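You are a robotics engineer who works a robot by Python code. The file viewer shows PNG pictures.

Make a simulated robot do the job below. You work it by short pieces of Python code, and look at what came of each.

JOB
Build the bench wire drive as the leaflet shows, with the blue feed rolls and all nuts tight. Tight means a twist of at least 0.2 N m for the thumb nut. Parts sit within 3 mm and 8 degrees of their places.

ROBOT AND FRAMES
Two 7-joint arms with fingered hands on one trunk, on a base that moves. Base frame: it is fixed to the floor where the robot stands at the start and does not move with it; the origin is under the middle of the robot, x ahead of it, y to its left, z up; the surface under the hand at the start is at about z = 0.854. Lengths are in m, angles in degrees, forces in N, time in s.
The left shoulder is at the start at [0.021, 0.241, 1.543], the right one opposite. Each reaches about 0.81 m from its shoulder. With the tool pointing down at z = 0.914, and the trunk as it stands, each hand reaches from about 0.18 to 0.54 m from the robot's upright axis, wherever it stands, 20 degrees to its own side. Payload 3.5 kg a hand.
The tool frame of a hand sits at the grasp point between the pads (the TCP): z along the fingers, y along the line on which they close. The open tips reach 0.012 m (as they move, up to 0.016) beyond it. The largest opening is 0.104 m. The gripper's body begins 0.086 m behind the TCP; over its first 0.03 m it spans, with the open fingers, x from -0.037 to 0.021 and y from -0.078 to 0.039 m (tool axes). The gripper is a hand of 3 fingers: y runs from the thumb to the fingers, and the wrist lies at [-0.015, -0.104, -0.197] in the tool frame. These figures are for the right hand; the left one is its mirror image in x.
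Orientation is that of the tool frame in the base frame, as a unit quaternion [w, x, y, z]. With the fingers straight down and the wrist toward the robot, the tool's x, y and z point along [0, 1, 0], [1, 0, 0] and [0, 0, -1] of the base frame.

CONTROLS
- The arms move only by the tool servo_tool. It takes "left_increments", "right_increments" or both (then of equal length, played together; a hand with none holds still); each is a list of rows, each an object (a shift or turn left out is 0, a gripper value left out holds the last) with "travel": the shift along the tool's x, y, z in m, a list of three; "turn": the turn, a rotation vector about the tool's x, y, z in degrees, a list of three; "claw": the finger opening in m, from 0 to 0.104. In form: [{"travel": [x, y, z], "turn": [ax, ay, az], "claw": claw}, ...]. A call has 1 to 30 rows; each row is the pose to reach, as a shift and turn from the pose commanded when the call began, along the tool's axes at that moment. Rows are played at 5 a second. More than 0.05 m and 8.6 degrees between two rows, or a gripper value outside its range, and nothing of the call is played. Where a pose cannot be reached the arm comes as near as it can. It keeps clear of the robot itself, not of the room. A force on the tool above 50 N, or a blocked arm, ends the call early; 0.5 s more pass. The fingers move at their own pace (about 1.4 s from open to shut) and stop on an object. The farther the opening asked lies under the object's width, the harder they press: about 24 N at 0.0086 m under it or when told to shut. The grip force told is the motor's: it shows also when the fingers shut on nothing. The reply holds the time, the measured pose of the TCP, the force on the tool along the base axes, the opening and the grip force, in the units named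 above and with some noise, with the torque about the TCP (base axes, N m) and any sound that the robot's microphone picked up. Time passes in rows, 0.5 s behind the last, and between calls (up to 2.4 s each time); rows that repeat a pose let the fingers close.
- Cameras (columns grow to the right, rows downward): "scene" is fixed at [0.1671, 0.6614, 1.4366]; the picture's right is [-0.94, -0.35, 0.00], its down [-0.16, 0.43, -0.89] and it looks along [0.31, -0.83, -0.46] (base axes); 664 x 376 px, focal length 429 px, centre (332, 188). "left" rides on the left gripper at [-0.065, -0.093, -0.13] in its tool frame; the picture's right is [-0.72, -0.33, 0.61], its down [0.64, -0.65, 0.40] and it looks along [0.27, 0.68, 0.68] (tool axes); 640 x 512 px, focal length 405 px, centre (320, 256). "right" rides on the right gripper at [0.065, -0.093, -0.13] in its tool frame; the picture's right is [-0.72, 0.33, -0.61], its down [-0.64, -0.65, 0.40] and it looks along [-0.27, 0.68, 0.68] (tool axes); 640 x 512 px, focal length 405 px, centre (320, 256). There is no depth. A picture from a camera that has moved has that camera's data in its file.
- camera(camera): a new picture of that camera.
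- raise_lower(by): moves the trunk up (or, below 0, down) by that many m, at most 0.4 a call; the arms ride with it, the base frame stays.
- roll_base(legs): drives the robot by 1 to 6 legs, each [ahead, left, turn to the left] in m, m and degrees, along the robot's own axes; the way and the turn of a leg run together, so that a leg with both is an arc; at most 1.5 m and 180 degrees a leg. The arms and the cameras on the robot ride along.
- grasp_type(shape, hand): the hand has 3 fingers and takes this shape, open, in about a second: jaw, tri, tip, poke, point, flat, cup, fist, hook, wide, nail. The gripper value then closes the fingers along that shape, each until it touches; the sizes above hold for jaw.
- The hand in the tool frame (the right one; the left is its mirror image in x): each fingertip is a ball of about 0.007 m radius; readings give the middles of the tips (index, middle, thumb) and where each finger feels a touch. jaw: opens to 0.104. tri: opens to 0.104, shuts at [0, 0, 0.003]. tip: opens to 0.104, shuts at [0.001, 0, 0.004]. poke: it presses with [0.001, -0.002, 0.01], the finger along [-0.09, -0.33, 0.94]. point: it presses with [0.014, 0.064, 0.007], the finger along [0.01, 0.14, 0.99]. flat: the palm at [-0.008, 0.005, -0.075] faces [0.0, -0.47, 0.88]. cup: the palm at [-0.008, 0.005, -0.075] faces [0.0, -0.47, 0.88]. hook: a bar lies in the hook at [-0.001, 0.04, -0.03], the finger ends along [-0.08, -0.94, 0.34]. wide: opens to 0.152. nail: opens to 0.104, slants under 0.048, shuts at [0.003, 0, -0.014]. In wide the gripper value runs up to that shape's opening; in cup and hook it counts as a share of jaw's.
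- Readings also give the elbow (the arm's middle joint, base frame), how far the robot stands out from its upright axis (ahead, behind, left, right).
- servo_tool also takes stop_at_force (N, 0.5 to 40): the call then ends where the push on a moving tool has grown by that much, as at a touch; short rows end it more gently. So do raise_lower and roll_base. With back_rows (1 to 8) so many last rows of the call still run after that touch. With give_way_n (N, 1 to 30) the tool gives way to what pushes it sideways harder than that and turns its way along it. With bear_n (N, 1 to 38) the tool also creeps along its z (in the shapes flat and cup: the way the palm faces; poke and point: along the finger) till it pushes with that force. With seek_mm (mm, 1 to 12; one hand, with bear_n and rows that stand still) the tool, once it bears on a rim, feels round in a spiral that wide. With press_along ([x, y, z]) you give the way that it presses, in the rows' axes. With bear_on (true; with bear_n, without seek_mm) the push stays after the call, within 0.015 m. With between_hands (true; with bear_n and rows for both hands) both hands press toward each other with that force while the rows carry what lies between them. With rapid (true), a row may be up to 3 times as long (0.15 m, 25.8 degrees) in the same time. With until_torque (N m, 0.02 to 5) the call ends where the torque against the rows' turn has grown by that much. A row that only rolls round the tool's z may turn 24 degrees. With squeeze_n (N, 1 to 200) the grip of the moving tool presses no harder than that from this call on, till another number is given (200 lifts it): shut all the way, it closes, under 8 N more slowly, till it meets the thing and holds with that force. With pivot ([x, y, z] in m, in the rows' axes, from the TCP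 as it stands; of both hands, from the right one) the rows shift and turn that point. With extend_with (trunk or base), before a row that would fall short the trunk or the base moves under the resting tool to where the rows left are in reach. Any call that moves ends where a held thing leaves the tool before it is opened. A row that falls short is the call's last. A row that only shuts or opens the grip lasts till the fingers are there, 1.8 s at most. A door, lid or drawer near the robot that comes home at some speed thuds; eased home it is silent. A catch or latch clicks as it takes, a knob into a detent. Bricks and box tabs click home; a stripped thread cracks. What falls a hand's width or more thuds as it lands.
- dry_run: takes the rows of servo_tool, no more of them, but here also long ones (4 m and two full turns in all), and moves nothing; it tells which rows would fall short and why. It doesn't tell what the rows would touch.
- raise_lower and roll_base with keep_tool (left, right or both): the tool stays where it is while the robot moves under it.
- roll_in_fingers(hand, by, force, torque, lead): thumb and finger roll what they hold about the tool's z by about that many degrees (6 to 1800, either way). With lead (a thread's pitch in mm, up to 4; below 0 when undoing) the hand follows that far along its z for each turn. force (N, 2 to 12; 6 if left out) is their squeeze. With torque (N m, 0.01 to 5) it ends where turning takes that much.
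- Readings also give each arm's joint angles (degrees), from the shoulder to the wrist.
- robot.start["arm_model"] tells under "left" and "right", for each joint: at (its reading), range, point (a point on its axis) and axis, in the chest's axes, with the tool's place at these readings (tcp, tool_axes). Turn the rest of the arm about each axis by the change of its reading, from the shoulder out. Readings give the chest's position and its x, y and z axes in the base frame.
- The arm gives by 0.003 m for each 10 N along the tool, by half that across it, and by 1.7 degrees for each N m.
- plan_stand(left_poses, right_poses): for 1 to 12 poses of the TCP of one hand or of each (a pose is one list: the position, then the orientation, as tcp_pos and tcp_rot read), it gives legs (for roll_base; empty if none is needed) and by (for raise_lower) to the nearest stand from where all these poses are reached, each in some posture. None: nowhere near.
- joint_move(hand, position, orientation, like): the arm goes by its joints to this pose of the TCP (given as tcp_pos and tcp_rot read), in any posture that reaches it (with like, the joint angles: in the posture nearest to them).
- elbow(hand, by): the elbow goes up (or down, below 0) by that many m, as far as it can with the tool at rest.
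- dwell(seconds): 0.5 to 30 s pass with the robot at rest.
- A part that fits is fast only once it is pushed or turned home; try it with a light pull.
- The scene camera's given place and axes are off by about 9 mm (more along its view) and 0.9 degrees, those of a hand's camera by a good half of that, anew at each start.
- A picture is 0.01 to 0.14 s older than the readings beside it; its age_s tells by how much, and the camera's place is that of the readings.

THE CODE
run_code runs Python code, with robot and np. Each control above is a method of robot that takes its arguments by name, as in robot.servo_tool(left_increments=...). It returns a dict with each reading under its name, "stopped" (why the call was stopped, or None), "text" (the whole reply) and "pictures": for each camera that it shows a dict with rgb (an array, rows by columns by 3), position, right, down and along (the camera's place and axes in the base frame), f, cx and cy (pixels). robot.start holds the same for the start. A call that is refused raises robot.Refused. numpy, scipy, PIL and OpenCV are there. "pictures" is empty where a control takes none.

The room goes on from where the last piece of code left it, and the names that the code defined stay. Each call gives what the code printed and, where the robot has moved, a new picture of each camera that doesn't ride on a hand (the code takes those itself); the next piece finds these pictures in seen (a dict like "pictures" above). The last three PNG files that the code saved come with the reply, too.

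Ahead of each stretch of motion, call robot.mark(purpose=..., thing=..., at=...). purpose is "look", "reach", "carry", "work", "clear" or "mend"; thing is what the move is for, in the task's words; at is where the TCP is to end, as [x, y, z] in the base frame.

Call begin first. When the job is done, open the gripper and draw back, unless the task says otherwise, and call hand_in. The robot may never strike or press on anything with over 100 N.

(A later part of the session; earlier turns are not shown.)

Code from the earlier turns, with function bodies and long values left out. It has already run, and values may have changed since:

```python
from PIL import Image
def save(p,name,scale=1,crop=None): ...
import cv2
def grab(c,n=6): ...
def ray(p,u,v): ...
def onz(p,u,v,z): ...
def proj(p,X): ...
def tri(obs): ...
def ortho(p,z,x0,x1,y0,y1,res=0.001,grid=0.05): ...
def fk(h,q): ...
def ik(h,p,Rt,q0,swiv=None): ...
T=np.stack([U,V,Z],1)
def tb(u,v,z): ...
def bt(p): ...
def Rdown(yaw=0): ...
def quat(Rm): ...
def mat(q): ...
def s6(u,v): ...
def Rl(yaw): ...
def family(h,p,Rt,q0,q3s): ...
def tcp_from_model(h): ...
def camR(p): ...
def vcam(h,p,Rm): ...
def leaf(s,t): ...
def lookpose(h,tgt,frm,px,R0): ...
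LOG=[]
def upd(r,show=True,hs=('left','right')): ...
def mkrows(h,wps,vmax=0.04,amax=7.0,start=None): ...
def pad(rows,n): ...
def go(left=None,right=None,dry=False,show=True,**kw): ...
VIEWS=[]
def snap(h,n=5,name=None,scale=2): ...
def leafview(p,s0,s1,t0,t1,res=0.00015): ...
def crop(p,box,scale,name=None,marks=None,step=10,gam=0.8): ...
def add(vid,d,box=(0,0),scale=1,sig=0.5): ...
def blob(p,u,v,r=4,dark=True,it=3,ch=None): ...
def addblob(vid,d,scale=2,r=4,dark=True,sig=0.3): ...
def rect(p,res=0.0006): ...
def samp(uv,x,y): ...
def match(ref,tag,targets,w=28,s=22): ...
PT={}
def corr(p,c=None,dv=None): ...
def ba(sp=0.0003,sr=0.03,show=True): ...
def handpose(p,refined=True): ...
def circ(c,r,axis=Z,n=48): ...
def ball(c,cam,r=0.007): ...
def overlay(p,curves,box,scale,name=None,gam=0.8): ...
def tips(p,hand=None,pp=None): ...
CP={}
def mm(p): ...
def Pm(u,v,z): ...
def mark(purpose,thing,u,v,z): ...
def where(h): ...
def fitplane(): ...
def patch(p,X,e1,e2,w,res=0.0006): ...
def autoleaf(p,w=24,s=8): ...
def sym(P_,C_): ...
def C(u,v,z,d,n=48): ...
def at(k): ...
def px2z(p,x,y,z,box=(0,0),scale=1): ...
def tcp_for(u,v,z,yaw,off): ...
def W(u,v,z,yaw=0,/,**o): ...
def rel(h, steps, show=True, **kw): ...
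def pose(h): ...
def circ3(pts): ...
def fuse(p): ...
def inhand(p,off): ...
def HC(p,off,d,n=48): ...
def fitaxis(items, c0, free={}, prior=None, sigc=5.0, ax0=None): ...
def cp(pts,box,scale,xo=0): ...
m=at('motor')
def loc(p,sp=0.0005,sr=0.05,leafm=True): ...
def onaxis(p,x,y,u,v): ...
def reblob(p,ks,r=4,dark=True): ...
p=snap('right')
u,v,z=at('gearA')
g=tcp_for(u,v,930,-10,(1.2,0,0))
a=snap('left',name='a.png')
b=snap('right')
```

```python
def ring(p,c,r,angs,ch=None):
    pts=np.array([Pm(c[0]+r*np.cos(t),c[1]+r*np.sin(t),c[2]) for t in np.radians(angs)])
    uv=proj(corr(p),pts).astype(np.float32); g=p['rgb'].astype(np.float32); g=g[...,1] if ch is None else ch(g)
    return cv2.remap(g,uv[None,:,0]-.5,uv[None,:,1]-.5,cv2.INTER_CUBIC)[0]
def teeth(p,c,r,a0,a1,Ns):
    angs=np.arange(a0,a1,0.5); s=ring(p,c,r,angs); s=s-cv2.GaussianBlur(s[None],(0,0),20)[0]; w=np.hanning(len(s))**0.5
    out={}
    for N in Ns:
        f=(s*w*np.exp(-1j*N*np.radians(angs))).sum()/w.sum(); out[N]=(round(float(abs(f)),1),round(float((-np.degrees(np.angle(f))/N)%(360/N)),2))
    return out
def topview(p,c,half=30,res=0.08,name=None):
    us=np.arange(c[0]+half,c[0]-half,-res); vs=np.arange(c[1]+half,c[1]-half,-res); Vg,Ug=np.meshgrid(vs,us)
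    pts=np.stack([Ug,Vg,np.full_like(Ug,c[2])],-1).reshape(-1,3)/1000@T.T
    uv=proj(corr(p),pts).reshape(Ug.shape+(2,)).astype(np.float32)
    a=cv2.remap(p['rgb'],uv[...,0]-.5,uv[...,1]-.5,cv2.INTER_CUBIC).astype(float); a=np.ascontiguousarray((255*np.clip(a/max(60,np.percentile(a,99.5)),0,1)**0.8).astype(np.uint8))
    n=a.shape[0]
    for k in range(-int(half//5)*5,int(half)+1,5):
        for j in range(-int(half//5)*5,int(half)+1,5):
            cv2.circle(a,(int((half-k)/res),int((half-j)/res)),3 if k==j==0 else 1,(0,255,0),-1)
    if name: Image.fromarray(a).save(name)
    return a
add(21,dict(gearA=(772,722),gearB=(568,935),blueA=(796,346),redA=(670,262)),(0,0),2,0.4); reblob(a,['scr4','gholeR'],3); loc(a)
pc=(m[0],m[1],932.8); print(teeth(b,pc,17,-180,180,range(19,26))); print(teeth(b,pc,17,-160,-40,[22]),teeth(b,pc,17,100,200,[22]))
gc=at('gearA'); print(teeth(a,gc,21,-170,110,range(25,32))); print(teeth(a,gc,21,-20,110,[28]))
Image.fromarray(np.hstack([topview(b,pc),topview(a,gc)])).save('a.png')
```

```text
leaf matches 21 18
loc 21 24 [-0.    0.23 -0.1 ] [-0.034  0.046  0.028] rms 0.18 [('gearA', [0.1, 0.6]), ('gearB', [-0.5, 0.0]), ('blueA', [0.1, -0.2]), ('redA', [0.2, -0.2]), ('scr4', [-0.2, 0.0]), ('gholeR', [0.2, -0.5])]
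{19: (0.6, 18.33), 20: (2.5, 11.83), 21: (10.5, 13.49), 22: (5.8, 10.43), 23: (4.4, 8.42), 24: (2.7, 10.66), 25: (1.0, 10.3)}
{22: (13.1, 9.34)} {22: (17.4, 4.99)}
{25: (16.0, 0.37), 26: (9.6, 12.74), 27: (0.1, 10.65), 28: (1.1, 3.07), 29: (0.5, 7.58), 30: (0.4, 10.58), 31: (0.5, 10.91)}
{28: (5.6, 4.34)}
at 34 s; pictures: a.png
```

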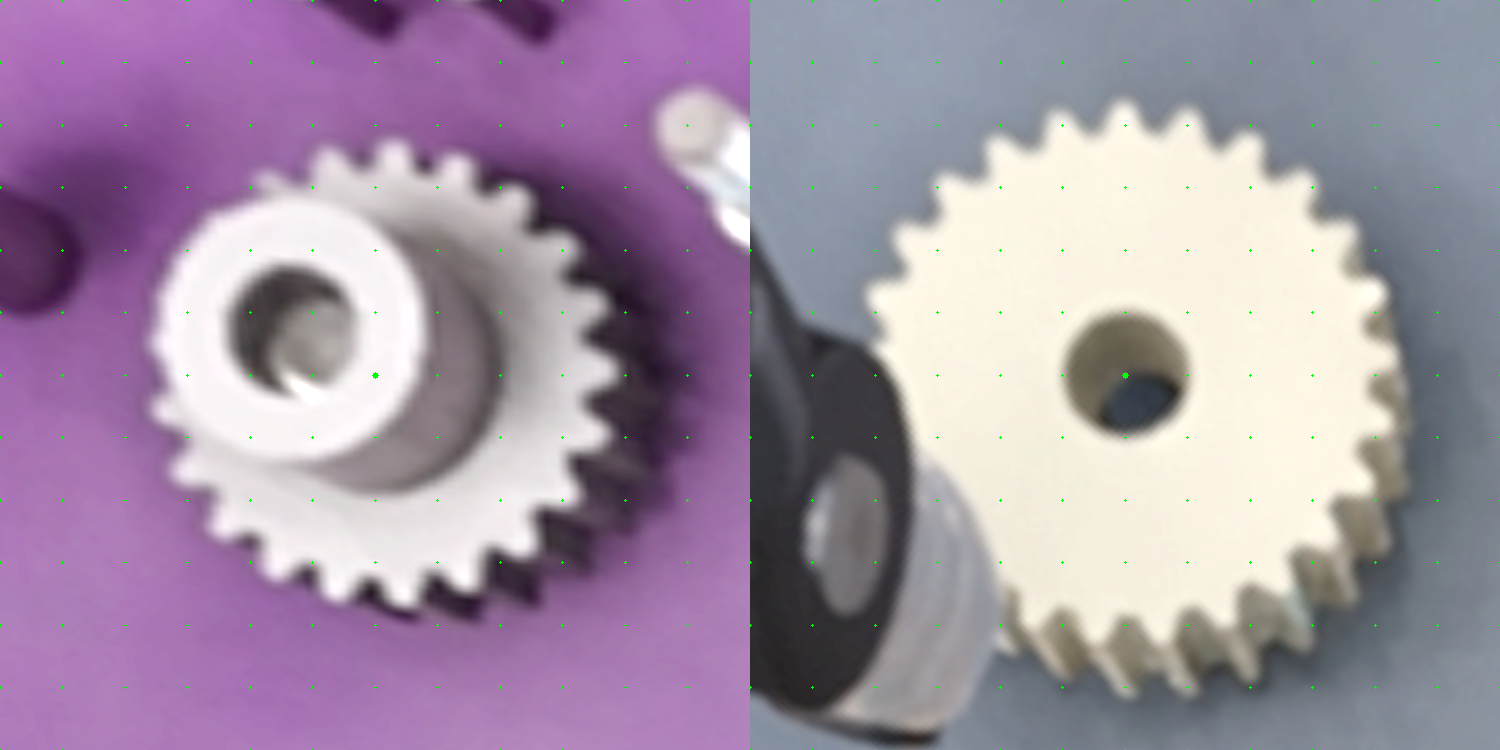

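```python
def setpose(p):
    CP[(p['hand'],len(LOG))]=handpose(p)
setpose(a); print(mm(pose('left')[0]))
u,v,z=at('gearA'); g=tcp_for(u,v,877.4,-2.5,(1.5,0.5,0))
r=go(left=[W(g[0],g[1],893,-2.5,v=0.02),W(*g,-2.5,v=0.008),W(*g,-2.5,n=1),W(*g,-2.5,claw=0.0,n=3)],squeeze_n=12)
where('left'); print(g,circ3(r['left_touch']))
a=snap('left'); loc(a)
overlay(a,[C(u,v,z,44),C(u,v,z,10),(C(u,v,z-10,44),3)],(240,230,440,430),5,'a.png');
```

```text
[343.8 231.5 928.6]
t 37.0 stopped: None
  left [0.3443 0.2335 0.8761] yaw -2.3 z [-0.004  0.001 -1.   ] F [-0.4 -0.   0. ] M [-0.02, -0.01, 0.0] open 0.0329 grip 8.3 q [-4.7, 43.0, -33.1, 120.7, 2.8, -61.5, 49.0] elb [0.031 0.435 1.111]
  extra {'left_mean force': [0.04, 0.01, -0.04], 'left_touch': [[-0.0059, 0.018, 0.0038], [0.01, 0.0179, 0.0042], [0.0012, -0.0201, 0.0033]], 'right_mean force': [-0.15, 0.21, 0.03], "left joints allow a turn about the tool's z of": [260.0, -100.0]}
left at [344.4 234.  876.1] yaw -2.30 z [-0.0032  0.0022 -1.    ] tips [[-5.8, 23.7, 3.9], [11.0, 23.1, 4.4], [-0.1, -25.6, 3.0]]
[344.9 233.2 877.4] (array([ 1.94, -0.25]), np.float64(19.86))
view 23 left
leaf matches 23 5
loc 23 5 [-0.48 -0.05 -0.27] [ 0.015 -0.07  -0.007] rms 0.10 []
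at 37 s; pictures: scene, a.png
```

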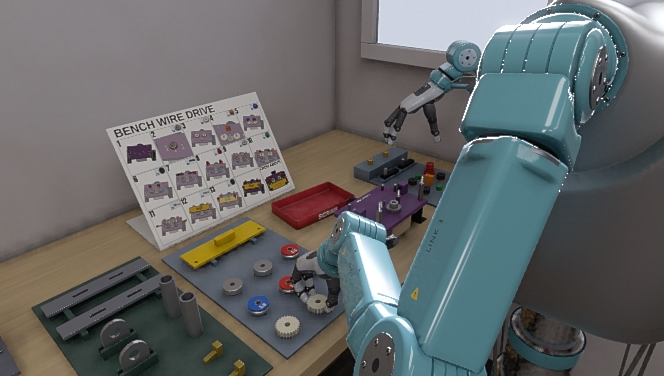

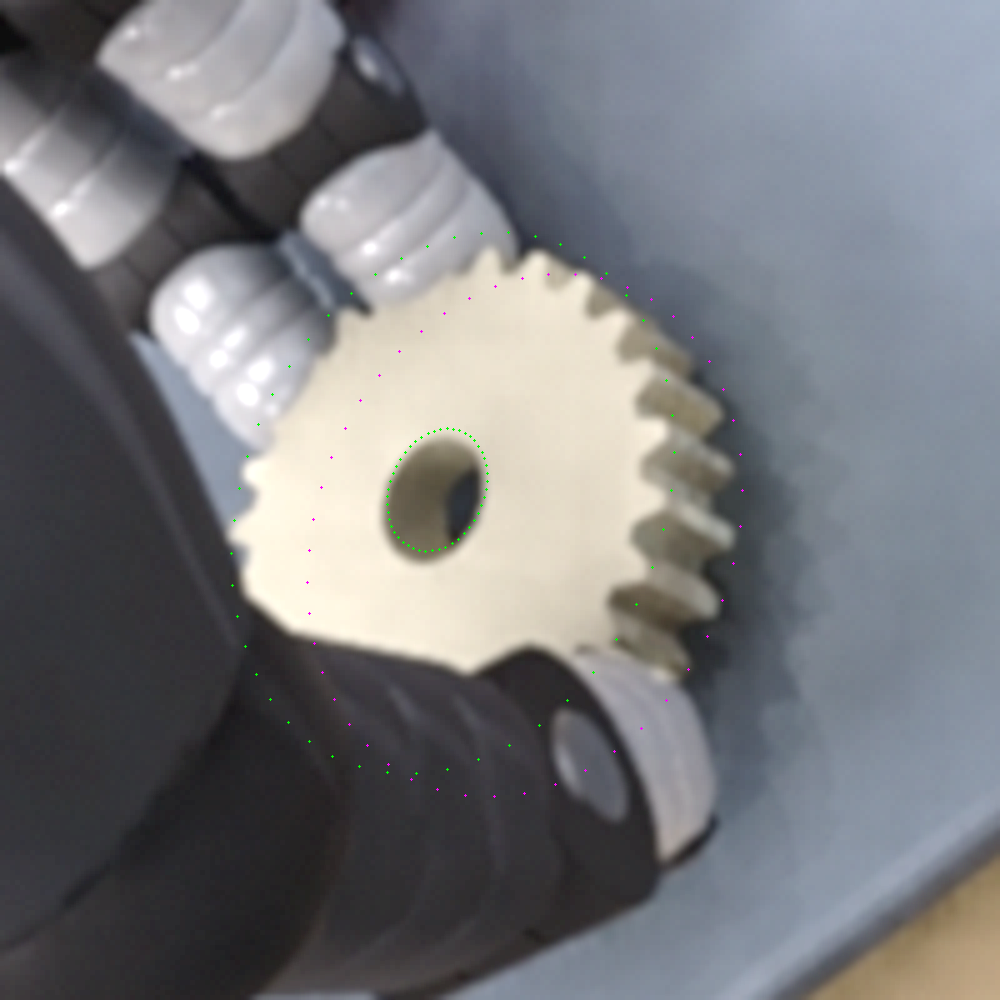

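```python
p0=mm(pose('left')[0]); t_=at('axR'); g=tcp_for(t_[0],t_[1],975,-19.3,(1.5,-0.3,0))
mark('carry','white gear onto the right axle',g[0],g[1],932)
wp=[W(p0[0],p0[1],893,-2.5,v=0.008),W(355,205,950,-5),W(380,90,1008,-12),W(392,-10,1008,-17),W(g[0],g[1]+25,1000,-19.3),W(g[0],g[1],988,-19.3,v=0.02),W(*g,-19.3,v=0.008)]
go(left=wp,dry=True)
r=go(left=wp)
where('left'); print(g,circ3(r['left_touch']))
a=snap('left',name='a.png'); b=snap('right',name='b.png')
```

```text
18 every row is in reach
left fingertips at the last pose, as now bent (base frame): [[0.345, -0.261, 0.971], [0.356, -0.248, 0.971], [0.312, -0.226, 0.972]]
t 41.0 stopped: None
  left [ 0.3951 -0.1102  0.9743] yaw -19.2 z [ 0.003  0.    -1.   ] F [ 0.1 -0.1 -0.3] M [0.01, -0.02, 0.0] open 0.0326 grip 8.6 q [42.0, -1.7, -71.8, 94.4, 6.6, -86.5, 56.8] elb [0.233 0.204 1.116]
  extra {'left_touch': [[-0.0051, 0.0179, 0.0044], [0.0098, 0.0187, 0.0038], [0.0011, -0.0189, 0.0033]], "left joints allow a turn about the tool's z of": [130.0, -30.0]}
left at [ 395.7 -109.9  974.9] yaw -19.22 z [ 0.0041  0.0004 -1.    ] tips [[-5.8, 21.6, 4.3], [11.0, 23.1, 4.4], [0.1, -26.2, 3.0]]
[ 394.8 -110.4  975. ] (array([3.31, 0.39]), np.float64(19.42))
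view 24 left
view 25 right
at 41 s; pictures: scene, a.png, b.png
```

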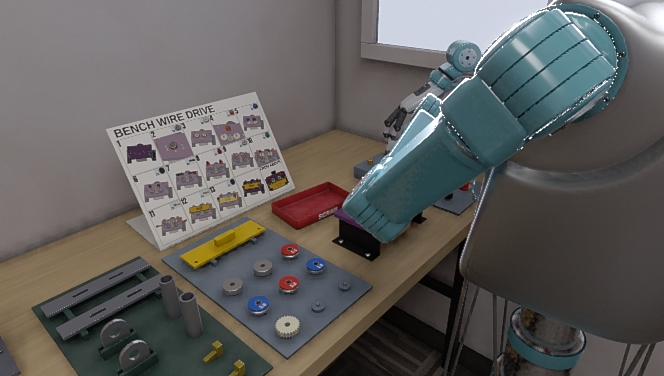

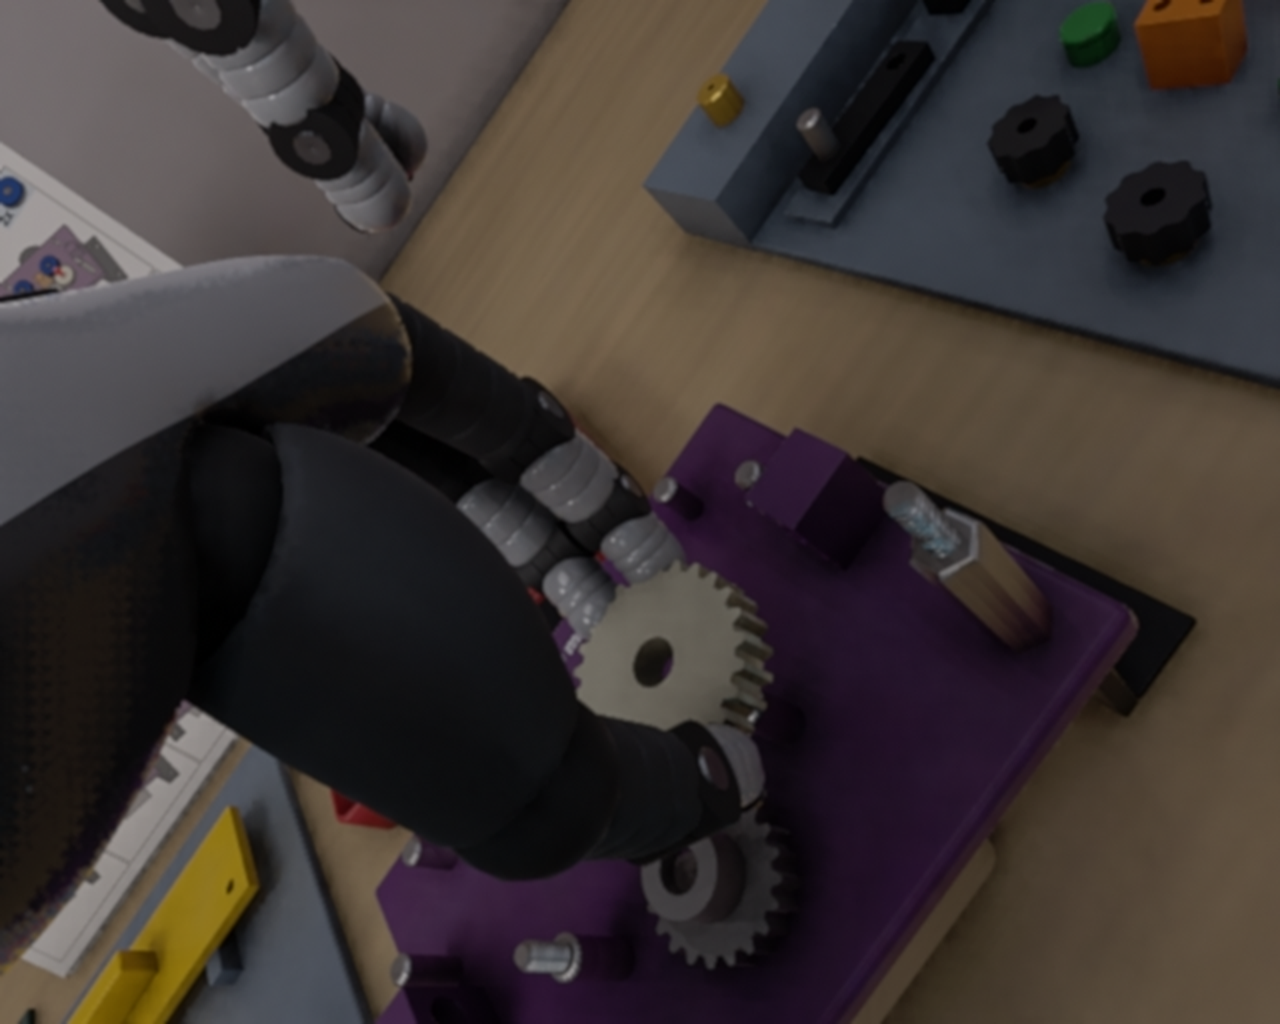

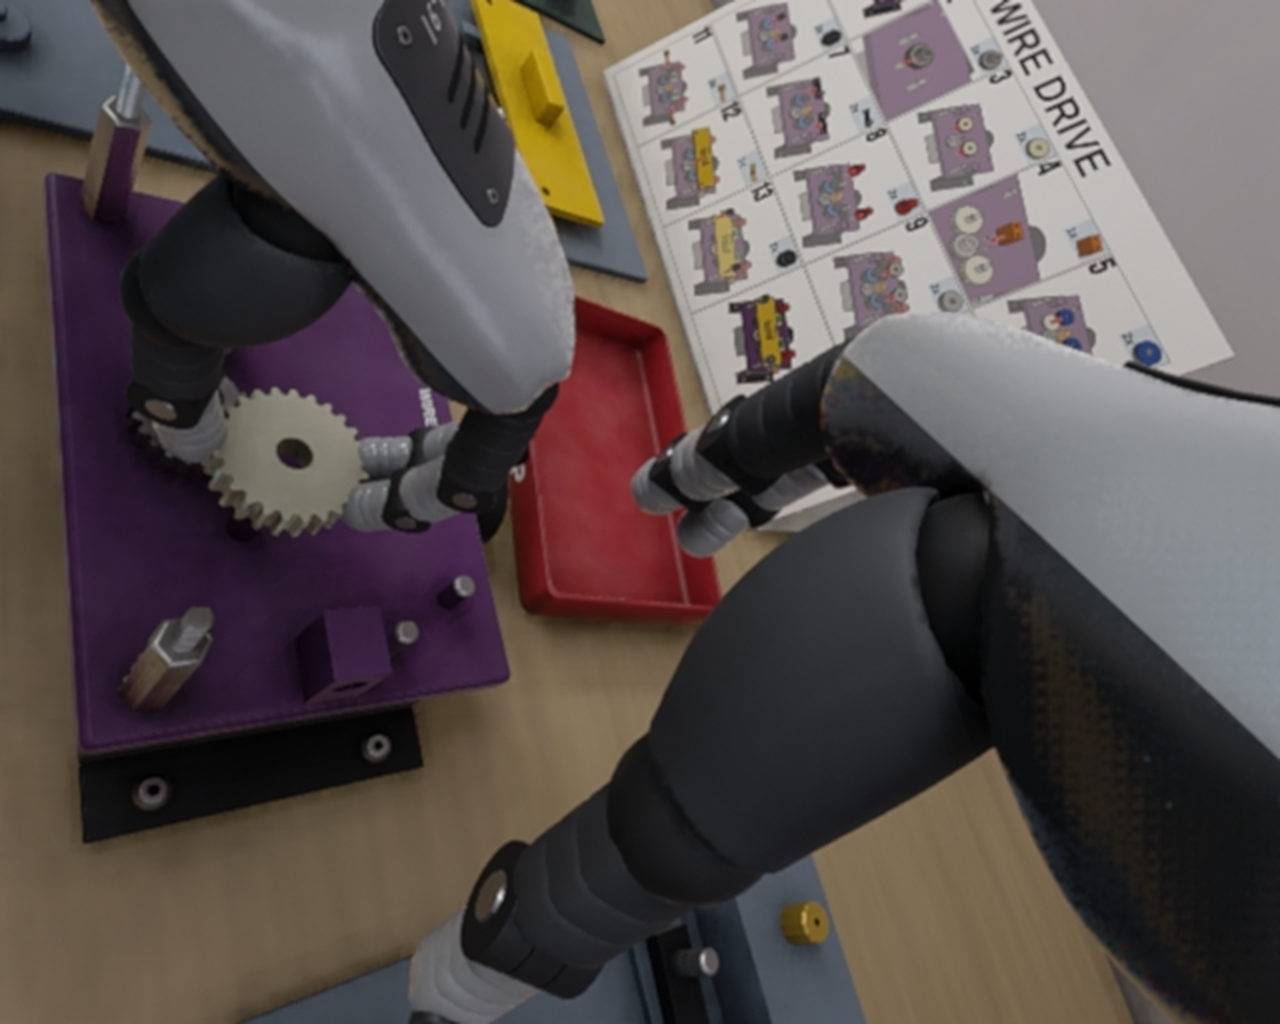

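```python
fuse(a); fuse(b); reblob(b,['scr1','scr2'],3); loc(b)
add(24,dict(studR=(904,498),pivR=(747,475),knobR=(665,490),knobL=(413,852),pivL=(401,969),axL=(524,957),armApin=(811,121),tubeA=(714,89),armAhole=(897,62),capA=(1087,23)),(0,0),2,0.6)
reblob(a,['nut1','nut2','gholeR'],5); loc(a)
def holeblob(p,u,v,r): return blob(p,u,v,r,True,4)
ha=holeblob(a,653/2,661/2,17); hb=holeblob(b,294/2,453/2,13)
X,e=tri([(corr(a),*ha),(corr(b),*hb)]); t,Rm=handpose(a); print(ha,hb,mm(X),e,'in hand',Rm.T@(X-t)*1000,'axle',at('axR'))
c=mm(X); cs=[C(*c,10),C(*c,44),(C(c[0],c[1],c[2]-10,44),3)]
Image.fromarray(np.hstack([overlay(a,cs,(280,270,400,390),7),overlay(b,cs,(85,170,205,290),7)])).save('a.png')
print(teeth(b,c,21,-180,180,[25]),teeth(a,c,21,-150,-60,[25]))
```

```text
leaf matches 25 56
loc 25 58 [-0.53  0.06 -0.49] [ 0.018 -0.046  0.01 ] rms 0.08 [('scr1', [0.1, -0.0]), ('scr2', [-0.3, 0.0])]
leaf matches 24 0
loc 24 13 [ 0.2  -0.01 -0.08] [-0.012 -0.004  0.004] rms 0.56 [('studR', [-0.9, -1.3]), ('pivR', [1.4, -0.3]), ('knobR', [0.7, -0.1]), ('knobL', [-0.2, 0.2]), ('pivL', [0.1, 1.1]), ('axL', [0.4, 0.2]), ('armApin', [-0.2, -0.3]), ('tubeA', [-0.8, -0.1]), ('armAhole', [-0.3, -0.1]), ('capA', [0.7, 0.2]), ('nut1', [0.3, -0.1]), ('nut2', [-0.2, 0.4]), ('gholeR', [-0.0, -0.1])]
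(np.float64(326.6165539014137), np.float64(331.36978489697265)) (np.float64(147.30737927407262), np.float64(226.81540190766435)) [ 395.  -109.1  976.1] [array([ 0.5, -0.1]), array([ 0.2, -0.3])] in hand [ 0.7388 -0.786  -1.3069] axle [ 395.0462 -108.8931  954.6539]
{25: (13.3, 10.1)} {25: (11.5, 10.96)}
at 41 s; pictures: a.png
```

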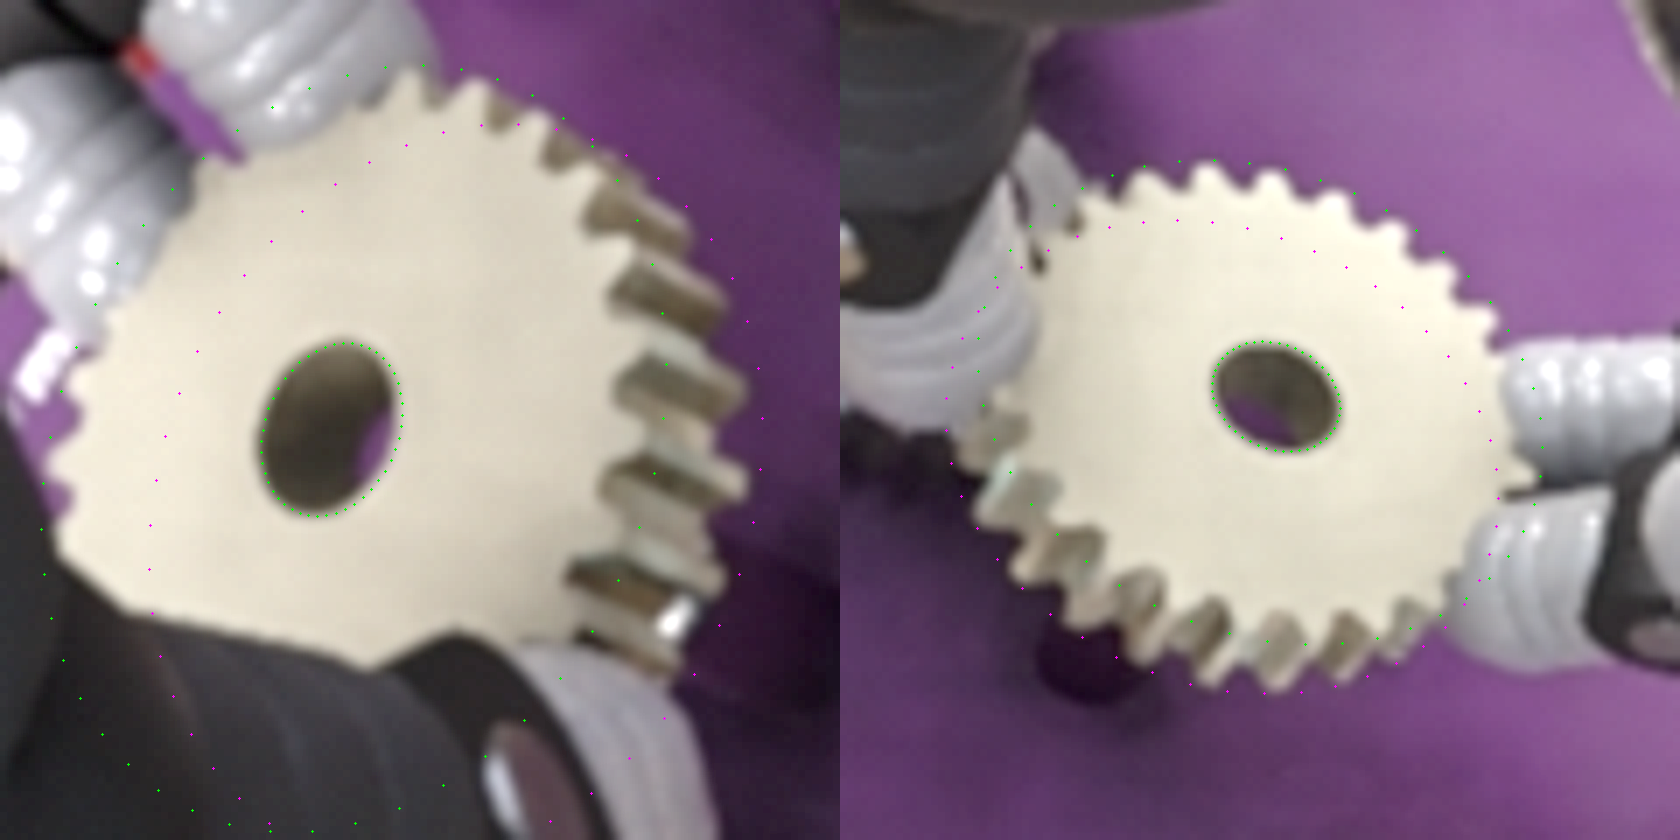

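```python
mark('work','white gear onto the right axle',395,-110,931)
r=rel('left',[(0.2,0.1,-5,None,1),(0.2,0.1,-10,None,2)]+[(0.2,0.1,-10-4*i,None,2) for i in range(1,10)],stop_at_force=4)
where('left'); b=snap('right'); fuse(b); reblob(b,['scr1','scr2'],3); loc(b); t_=at('axR')
overlay(b,[C(t_[0],t_[1],932.3,44),(C(t_[0],t_[1],922.3,44),3)],(50,180,200,320),7,'a.png');
```

```text
t 43.9 stopped: stopped in row 11 (left hand): the force on the tool changed by as much as was asked; the commanded pose now lies on the row's line, as far along as the tool got
  left [ 0.3956 -0.111   0.9323] yaw -17.5 z [ 0.004  0.002 -1.   ] F [ 1.4  1.1 -0.5] M [0.01, -0.04, 0.01] open 0.0331 grip 10.2 q [41.3, -1.2, -76.3, 88.5, 4.9, -80.4, 62.1] elb [0.227 0.204 1.112]
  extra {'left_touch': [[-0.0046, 0.0184, 0.0043], [0.0087, 0.0179, 0.0058], [0.0006, -0.0193, 0.0026]], "left joints allow a turn about the tool's z of": [120.0, -30.0], 'stopped in row 11 (left hand)': "the force on the tool changed by as much as was asked; the commanded pose now lies on the row's line, as far along as the tool got"}
left at [ 395.6 -110.1  932.1] yaw -17.49 z [ 0.0035  0.0011 -1.    ] tips [[-5.8, 21.6, 4.3], [10.6, 21.8, 4.5], [-1.3, -25.1, 3.2]]
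view 26 right
leaf matches 26 56
loc 26 58 [-0.41  0.09 -0.51] [ 0.016 -0.036 -0.006] rms 0.08 [('scr1', [-0.0, -0.0]), ('scr2', [-0.1, 0.2])]
at 44 s; pictures: scene, a.png
```

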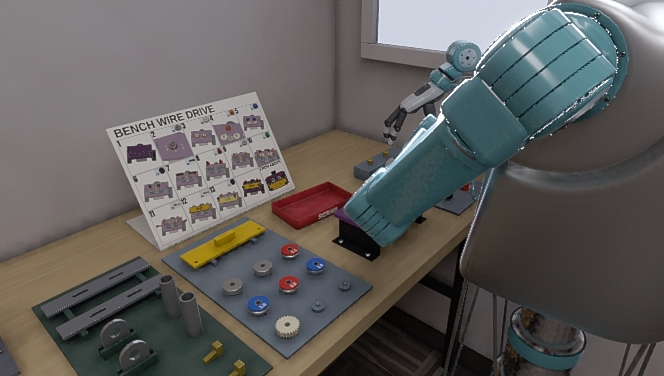

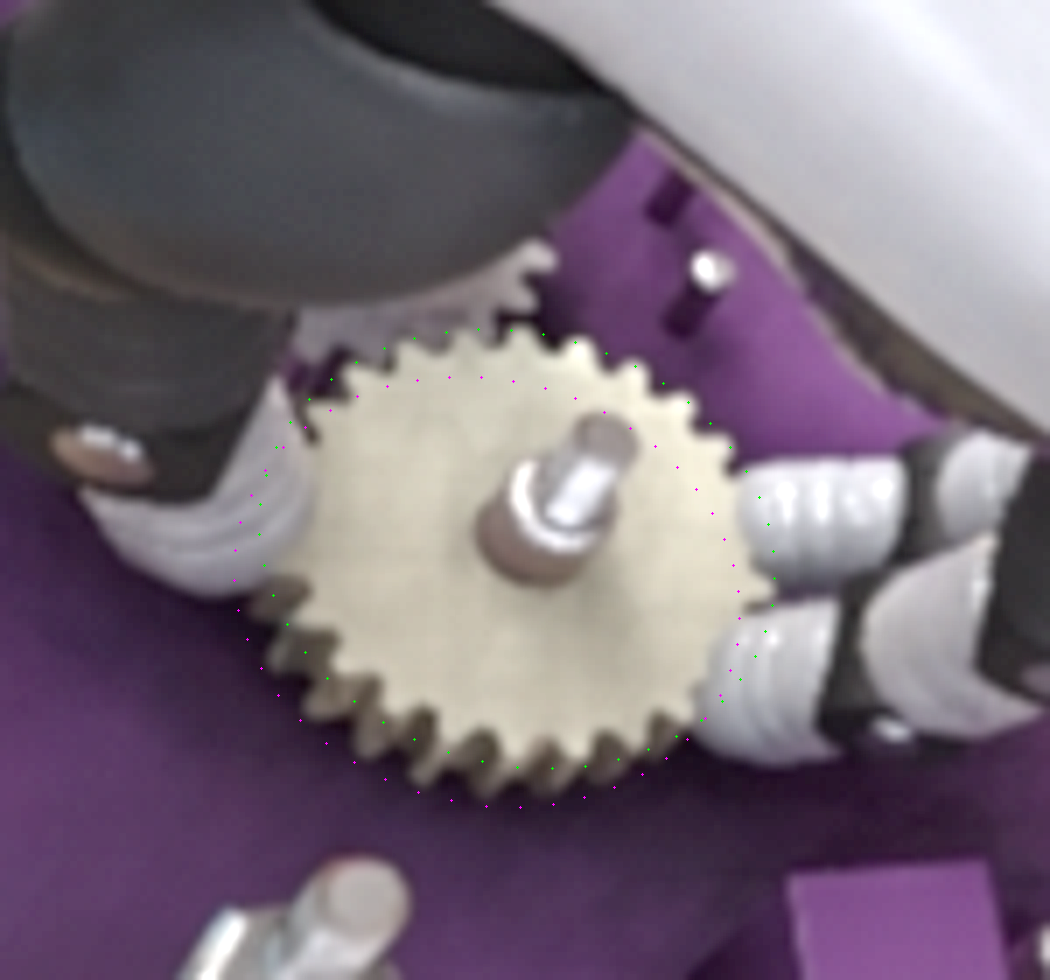

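```python
ph=teeth(VIEWS[21],at('gearB'),21,60,230,[25]); print(ph)
phB=ph[25][1]; y1=-20; y0=min([y1-(2.1-phB)+14.4*k for k in range(-2,4)],key=lambda y:abs(y+3)); print(y0)
mark('clear','white gear',395,-110,1005)
r=rel('left',[(0,0,0,0.052),(0,0,2),(0,0,12),(0,0,35)],show=False)
u,v,z=at('gearB'); g=tcp_for(u,v,877.8,y0,(1.2,0,0))
mark('reach','second white gear',*g)
r=go(left=[W(395,-95,1005,-17.5,claw=0.06),W(388,40,1010,-14),W(360,230,970,y0),W(g[0],g[1],925,y0,v=0.03),W(g[0],g[1],905,y0,v=0.01)])
where('left'); a=snap('left'); b=snap('right'); fuse(b);reblob(b,['scr1','scr2'],3); loc(b); loc(a)
overlay(a,[C(u,v,z,44),C(u,v,z,10)]+[PT[k] for k in ['blueA','blueB','redB']],(240,130,520,450),4,'a.png');
overlay(b,[C(t_[0],t_[1],932.3,44),(C(t_[0],t_[1],922.3,44),3)],(50,160,200,320),6,'b.png');
```

```text
{25: (9.5, 0.85)}
-6.85
t 49.8 stopped: None
  left [0.3456 0.3081 0.9047] yaw -7.0 z [ 0.  0. -1.] F [-0.6 -0.7 -0.1] M [-0.05, 0.0, -0.02] open 0.0582 grip 0.1 q [13.5, 71.8, -55.7, 122.4, 10.8, -45.3, 67.1] elb [0.074 0.519 1.227]
  extra {"left joints allow a turn about the tool's z of": [30.0, -120.0]}
left at [345.9 308.6 904.6] yaw -7.00 z [ 0.0011  0.0007 -1.    ] tips [[-5.9, 38.0, 3.6], [10.6, 36.9, 3.9], [-0.4, -37.8, 2.8]]
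view 27 left
view 28 right
leaf matches 28 56
loc 28 58 [-0.46 -0.05 -0.56] [ 0.01  -0.027 -0.008] rms 0.07 [('scr1', [-0.0, -0.1]), ('scr2', [-0.1, 0.1])]
leaf matches 27 6
loc 27 6 [-0.42  0.51 -0.02] [-0.034 -0.043 -0.017] rms 0.13 []
at 50 s; pictures: scene, a.png, b.png
```

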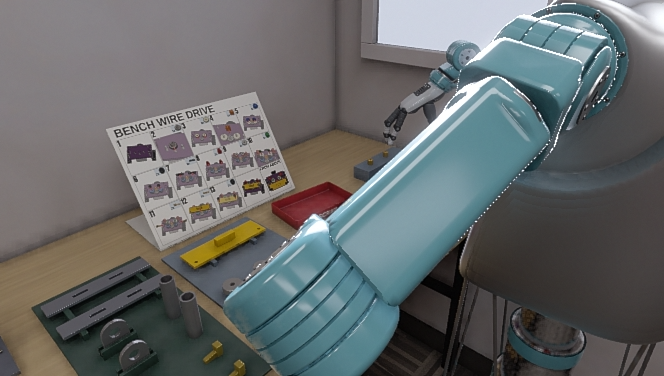

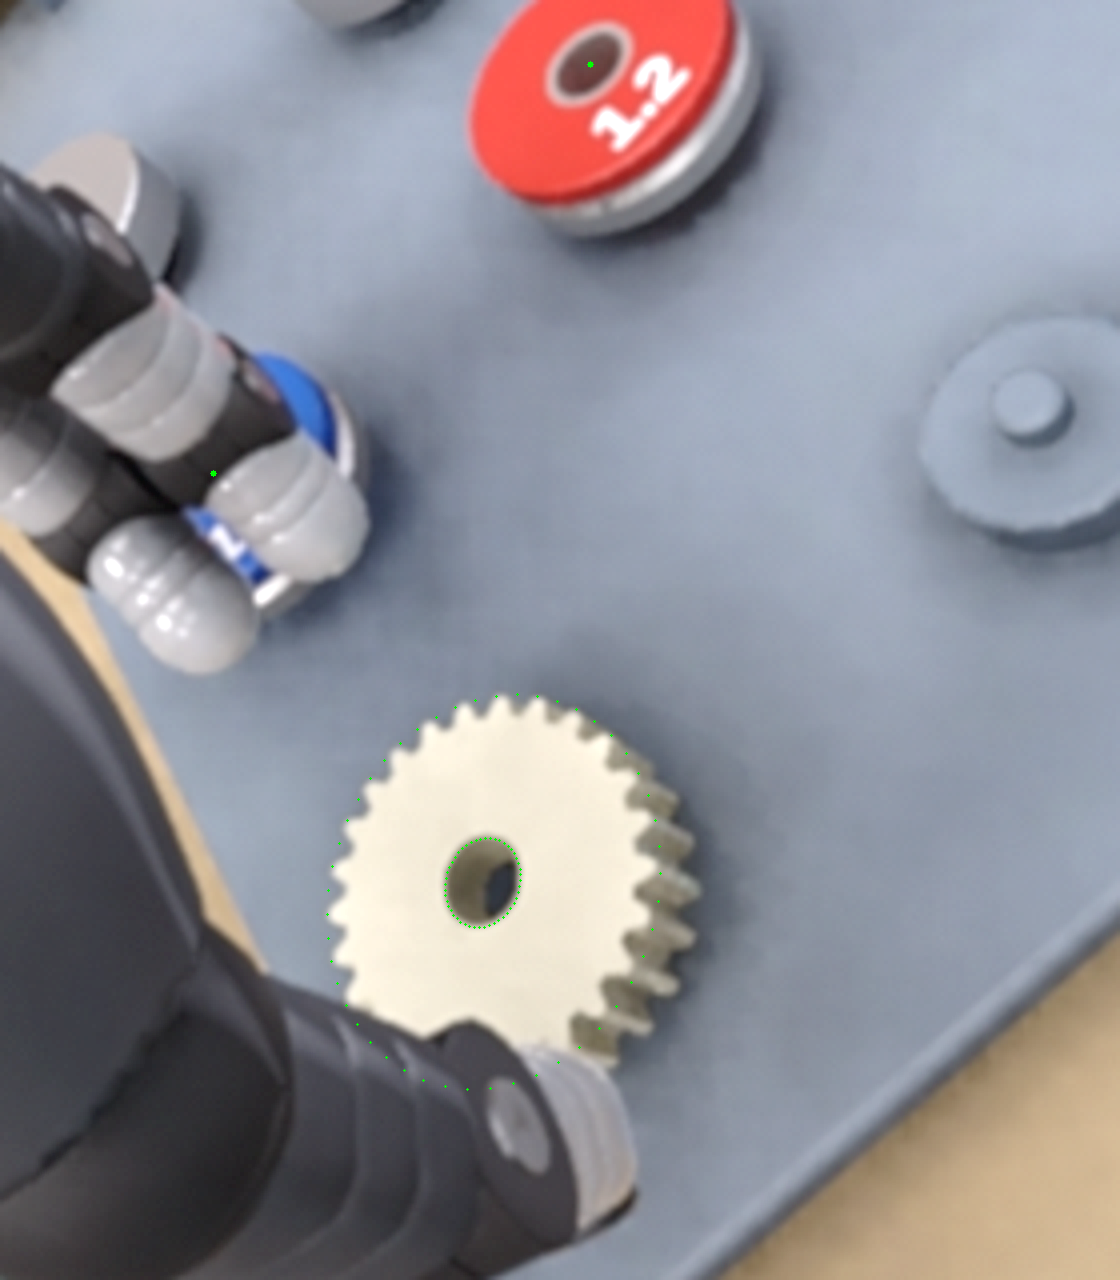

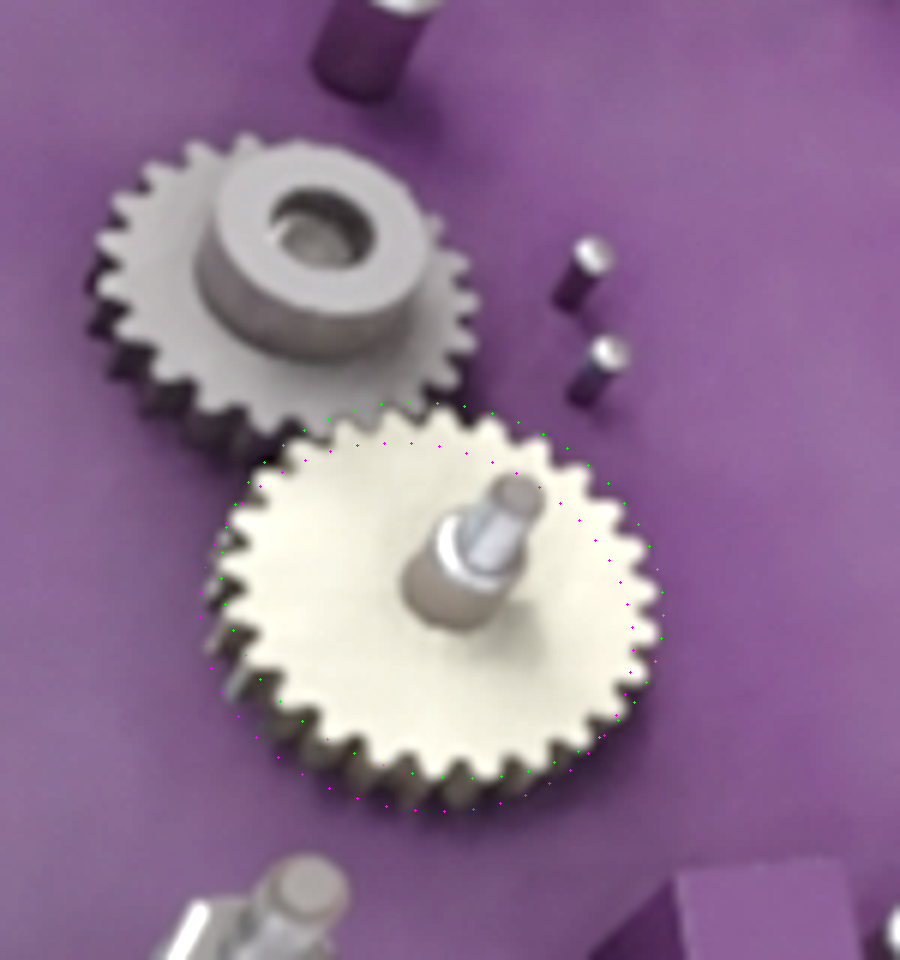

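```python
add(27,dict(gearB=(483,882),redB=(590,64)),(240,130),4,0.3); loc(a); setpose(a); print(teeth(a,at('gearB'),21,-130,100,[25]))
r=go(left=[W(g[0],g[1],890,y0,v=0.008),W(*g,y0,v=0.006),W(*g,y0,n=1),W(*g,y0,claw=0.0,n=3)],squeeze_n=12)
where('left'); print(g,circ3(r['left_touch']))
assert len(r['left_touch'])==3 and 0.028<r['left_opening']<0.038
p0=mm(pose('left')[0]); t_=at('axL'); g=tcp_for(t_[0],t_[1],975,y1,(0.7,-0.7,0))
mark('carry','second white gear onto the left axle',g[0],g[1],932)
wp=[W(p0[0],p0[1],893,y0,v=0.008),W(355,270,950,y0),W(385,100,1008,-14),W(394,5,1008,-19),W(g[0],g[1],995,y1,v=0.03),W(*g,y1,v=0.008)]
r=go(left=wp)
where('left'); print(g,circ3(r['left_touch']))
a=snap('left',name='a.png'); b=snap('right',name='b.png')
```

```text
leaf matches 27 6
loc 27 8 [-0.41  0.58 -0.06] [-0.03  -0.044 -0.011] rms 0.11 [('gearB', [-0.1, -0.0]), ('redB', [0.2, 0.0])]
{25: (15.8, 0.52)}
t 53.1 stopped: None
  left [0.3456 0.3114 0.878 ] yaw -6.4 z [-0.     0.003 -1.   ] F [-0.4  0.6  0.4] M [-0.01, 0.01, 0.0] open 0.0344 grip 8.4 q [11.8, 68.7, -56.0, 117.4, 7.7, -42.8, 67.8] elb [0.075 0.513 1.214]
  extra {'left_mean force': [0.07, 0.0, 0.05], 'left_touch': [[-0.0061, 0.0194, 0.0033], [0.0084, 0.0171, 0.0028], [-0.0005, -0.0198, 0.003]], 'right_mean force': [-0.05, 0.0, -0.02], "left joints allow a turn about the tool's z of": [30.0, -90.0]}
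left at [346.1 311.8 878.9] yaw -6.47 z [ 0.0002  0.0016 -1.    ] tips [[-6.0, 23.4, 4.4], [10.9, 23.4, 3.4], [-0.5, -24.7, 2.5]]
[346.4 311.6 877.8] (array([-1.74,  0.02]), np.float64(19.86))
t 56.9 stopped: None
  left [ 0.3962 -0.0368  0.9742] yaw -19.9 z [-0.     0.003 -1.   ] F [ 0.7 -1.2 -0.6] M [-0.03, 0.01, 0.01] open 0.0331 grip 9.4 q [41.7, 12.0, -70.9, 107.3, 11.2, -86.0, 56.0] elb [0.235 0.277 1.114]
  extra {'left_touch': [[-0.0055, 0.0182, 0.0041], [0.0099, 0.018, 0.0028], [-0.0014, -0.0195, 0.003]], "left joints allow a turn about the tool's z of": [170.0, -50.0]}
left at [396.6 -37.  974.7] yaw -19.89 z [ 0.0003  0.0036 -1.    ] tips [[-5.8, 22.8, 4.0], [10.9, 23.4, 3.4], [-0.5, -24.7, 2.5]]
[396.4 -37.8 975. ] (array([ 1.96, -0.06]), np.float64(19.73))
view 29 left
view 30 right
at 57 s; pictures: scene, a.png, b.png
```

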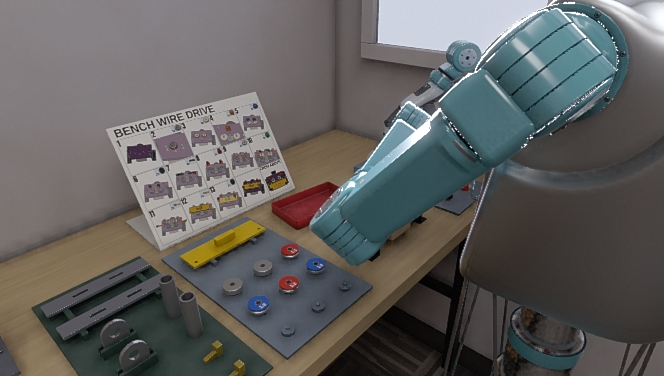

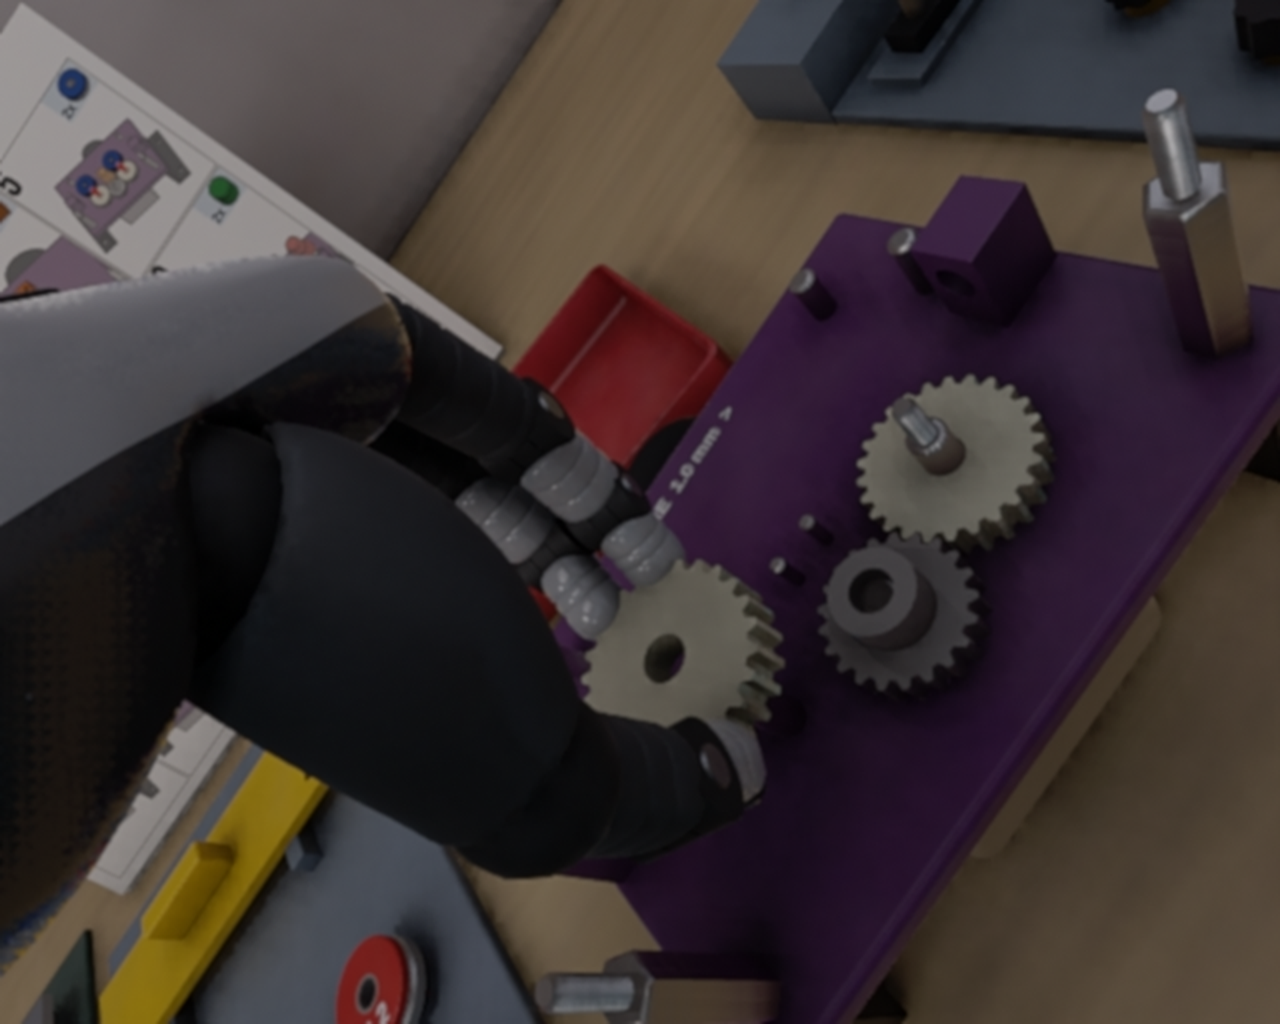

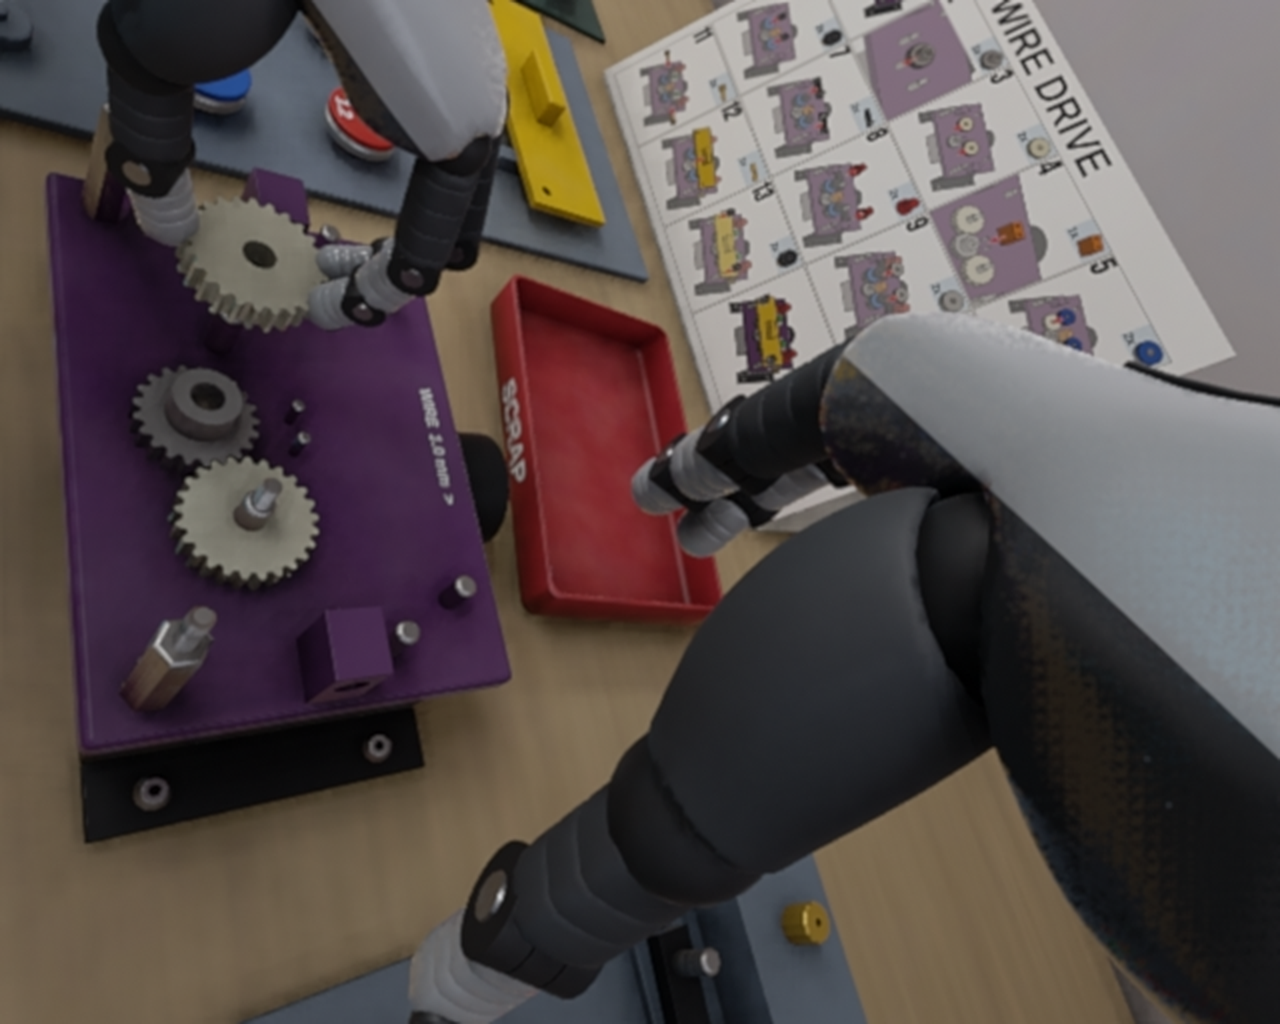

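```python
fuse(a); fuse(b); reblob(b,['scr1','scr2'],3); loc(b)
add(29,dict(studR=(1162,101),pivR=(903,243),knobR=(803,280),axR=(903,407),dowR=(808,523),dowL=(778,567),studL=(546,993)),(0,0),2,0.6)
reblob(a,['redA'],9); loc(a)
ha=holeblob(a,664/2,658/2,17); hb=holeblob(b,260/2,254/2,13)
X,e=tri([(corr(a),*ha),(corr(b),*hb)]); t,Rm=handpose(a); print(ha,hb,mm(X),e,'in hand',Rm.T@(X-t)*1000,'axle',at('axL'))
c=mm(X); cs=[C(*c,10),C(*c,44),(C(c[0],c[1],c[2]-10,44),3)]
Image.fromarray(np.hstack([overlay(a,cs,(280,270,400,390),7),overlay(b,cs,(70,70,190,190),7)])).save('a.png')
print(teeth(b,c,21,-180,180,[25]),teeth(a,c,21,-150,-60,[25]), teeth(a,(m[0],m[1],932),17.5,60,200,[21]))
```

```text
leaf matches 30 56
loc 30 58 [-0.42  0.03 -0.53] [ 0.013 -0.032 -0.011] rms 0.08 [('scr1', [-0.0, -0.0]), ('scr2', [-0.1, 0.1])]
leaf matches 29 5
loc 29 13 [ 0.97  0.45 -0.17] [ 0.008 -0.022  0.028] rms 0.38 [('studR', [0.3, 0.7]), ('pivR', [-0.6, -0.9]), ('knobR', [-0.4, 0.4]), ('axR', [0.3, 0.2]), ('dowR', [0.0, -0.4]), ('dowL', [0.1, -0.8]), ('studL', [0.6, 0.4]), ('redA', [-0.3, -0.0])]
(np.float64(332.2912598255272), np.float64(329.83990237944107)) (np.float64(129.78503952898234), np.float64(127.47032549566174)) [395.9 -37.4 972.7] [array([-0.3, -0. ]), array([-0.1,  0.1])] in hand [-0.249   0.148   1.3264] axle [396.0209 -36.8795 954.7017]
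{25: (10.3, 1.95)} {25: (13.1, 1.3)} {21: (12.0, 13.25)}
at 57 s; pictures: a.png
```

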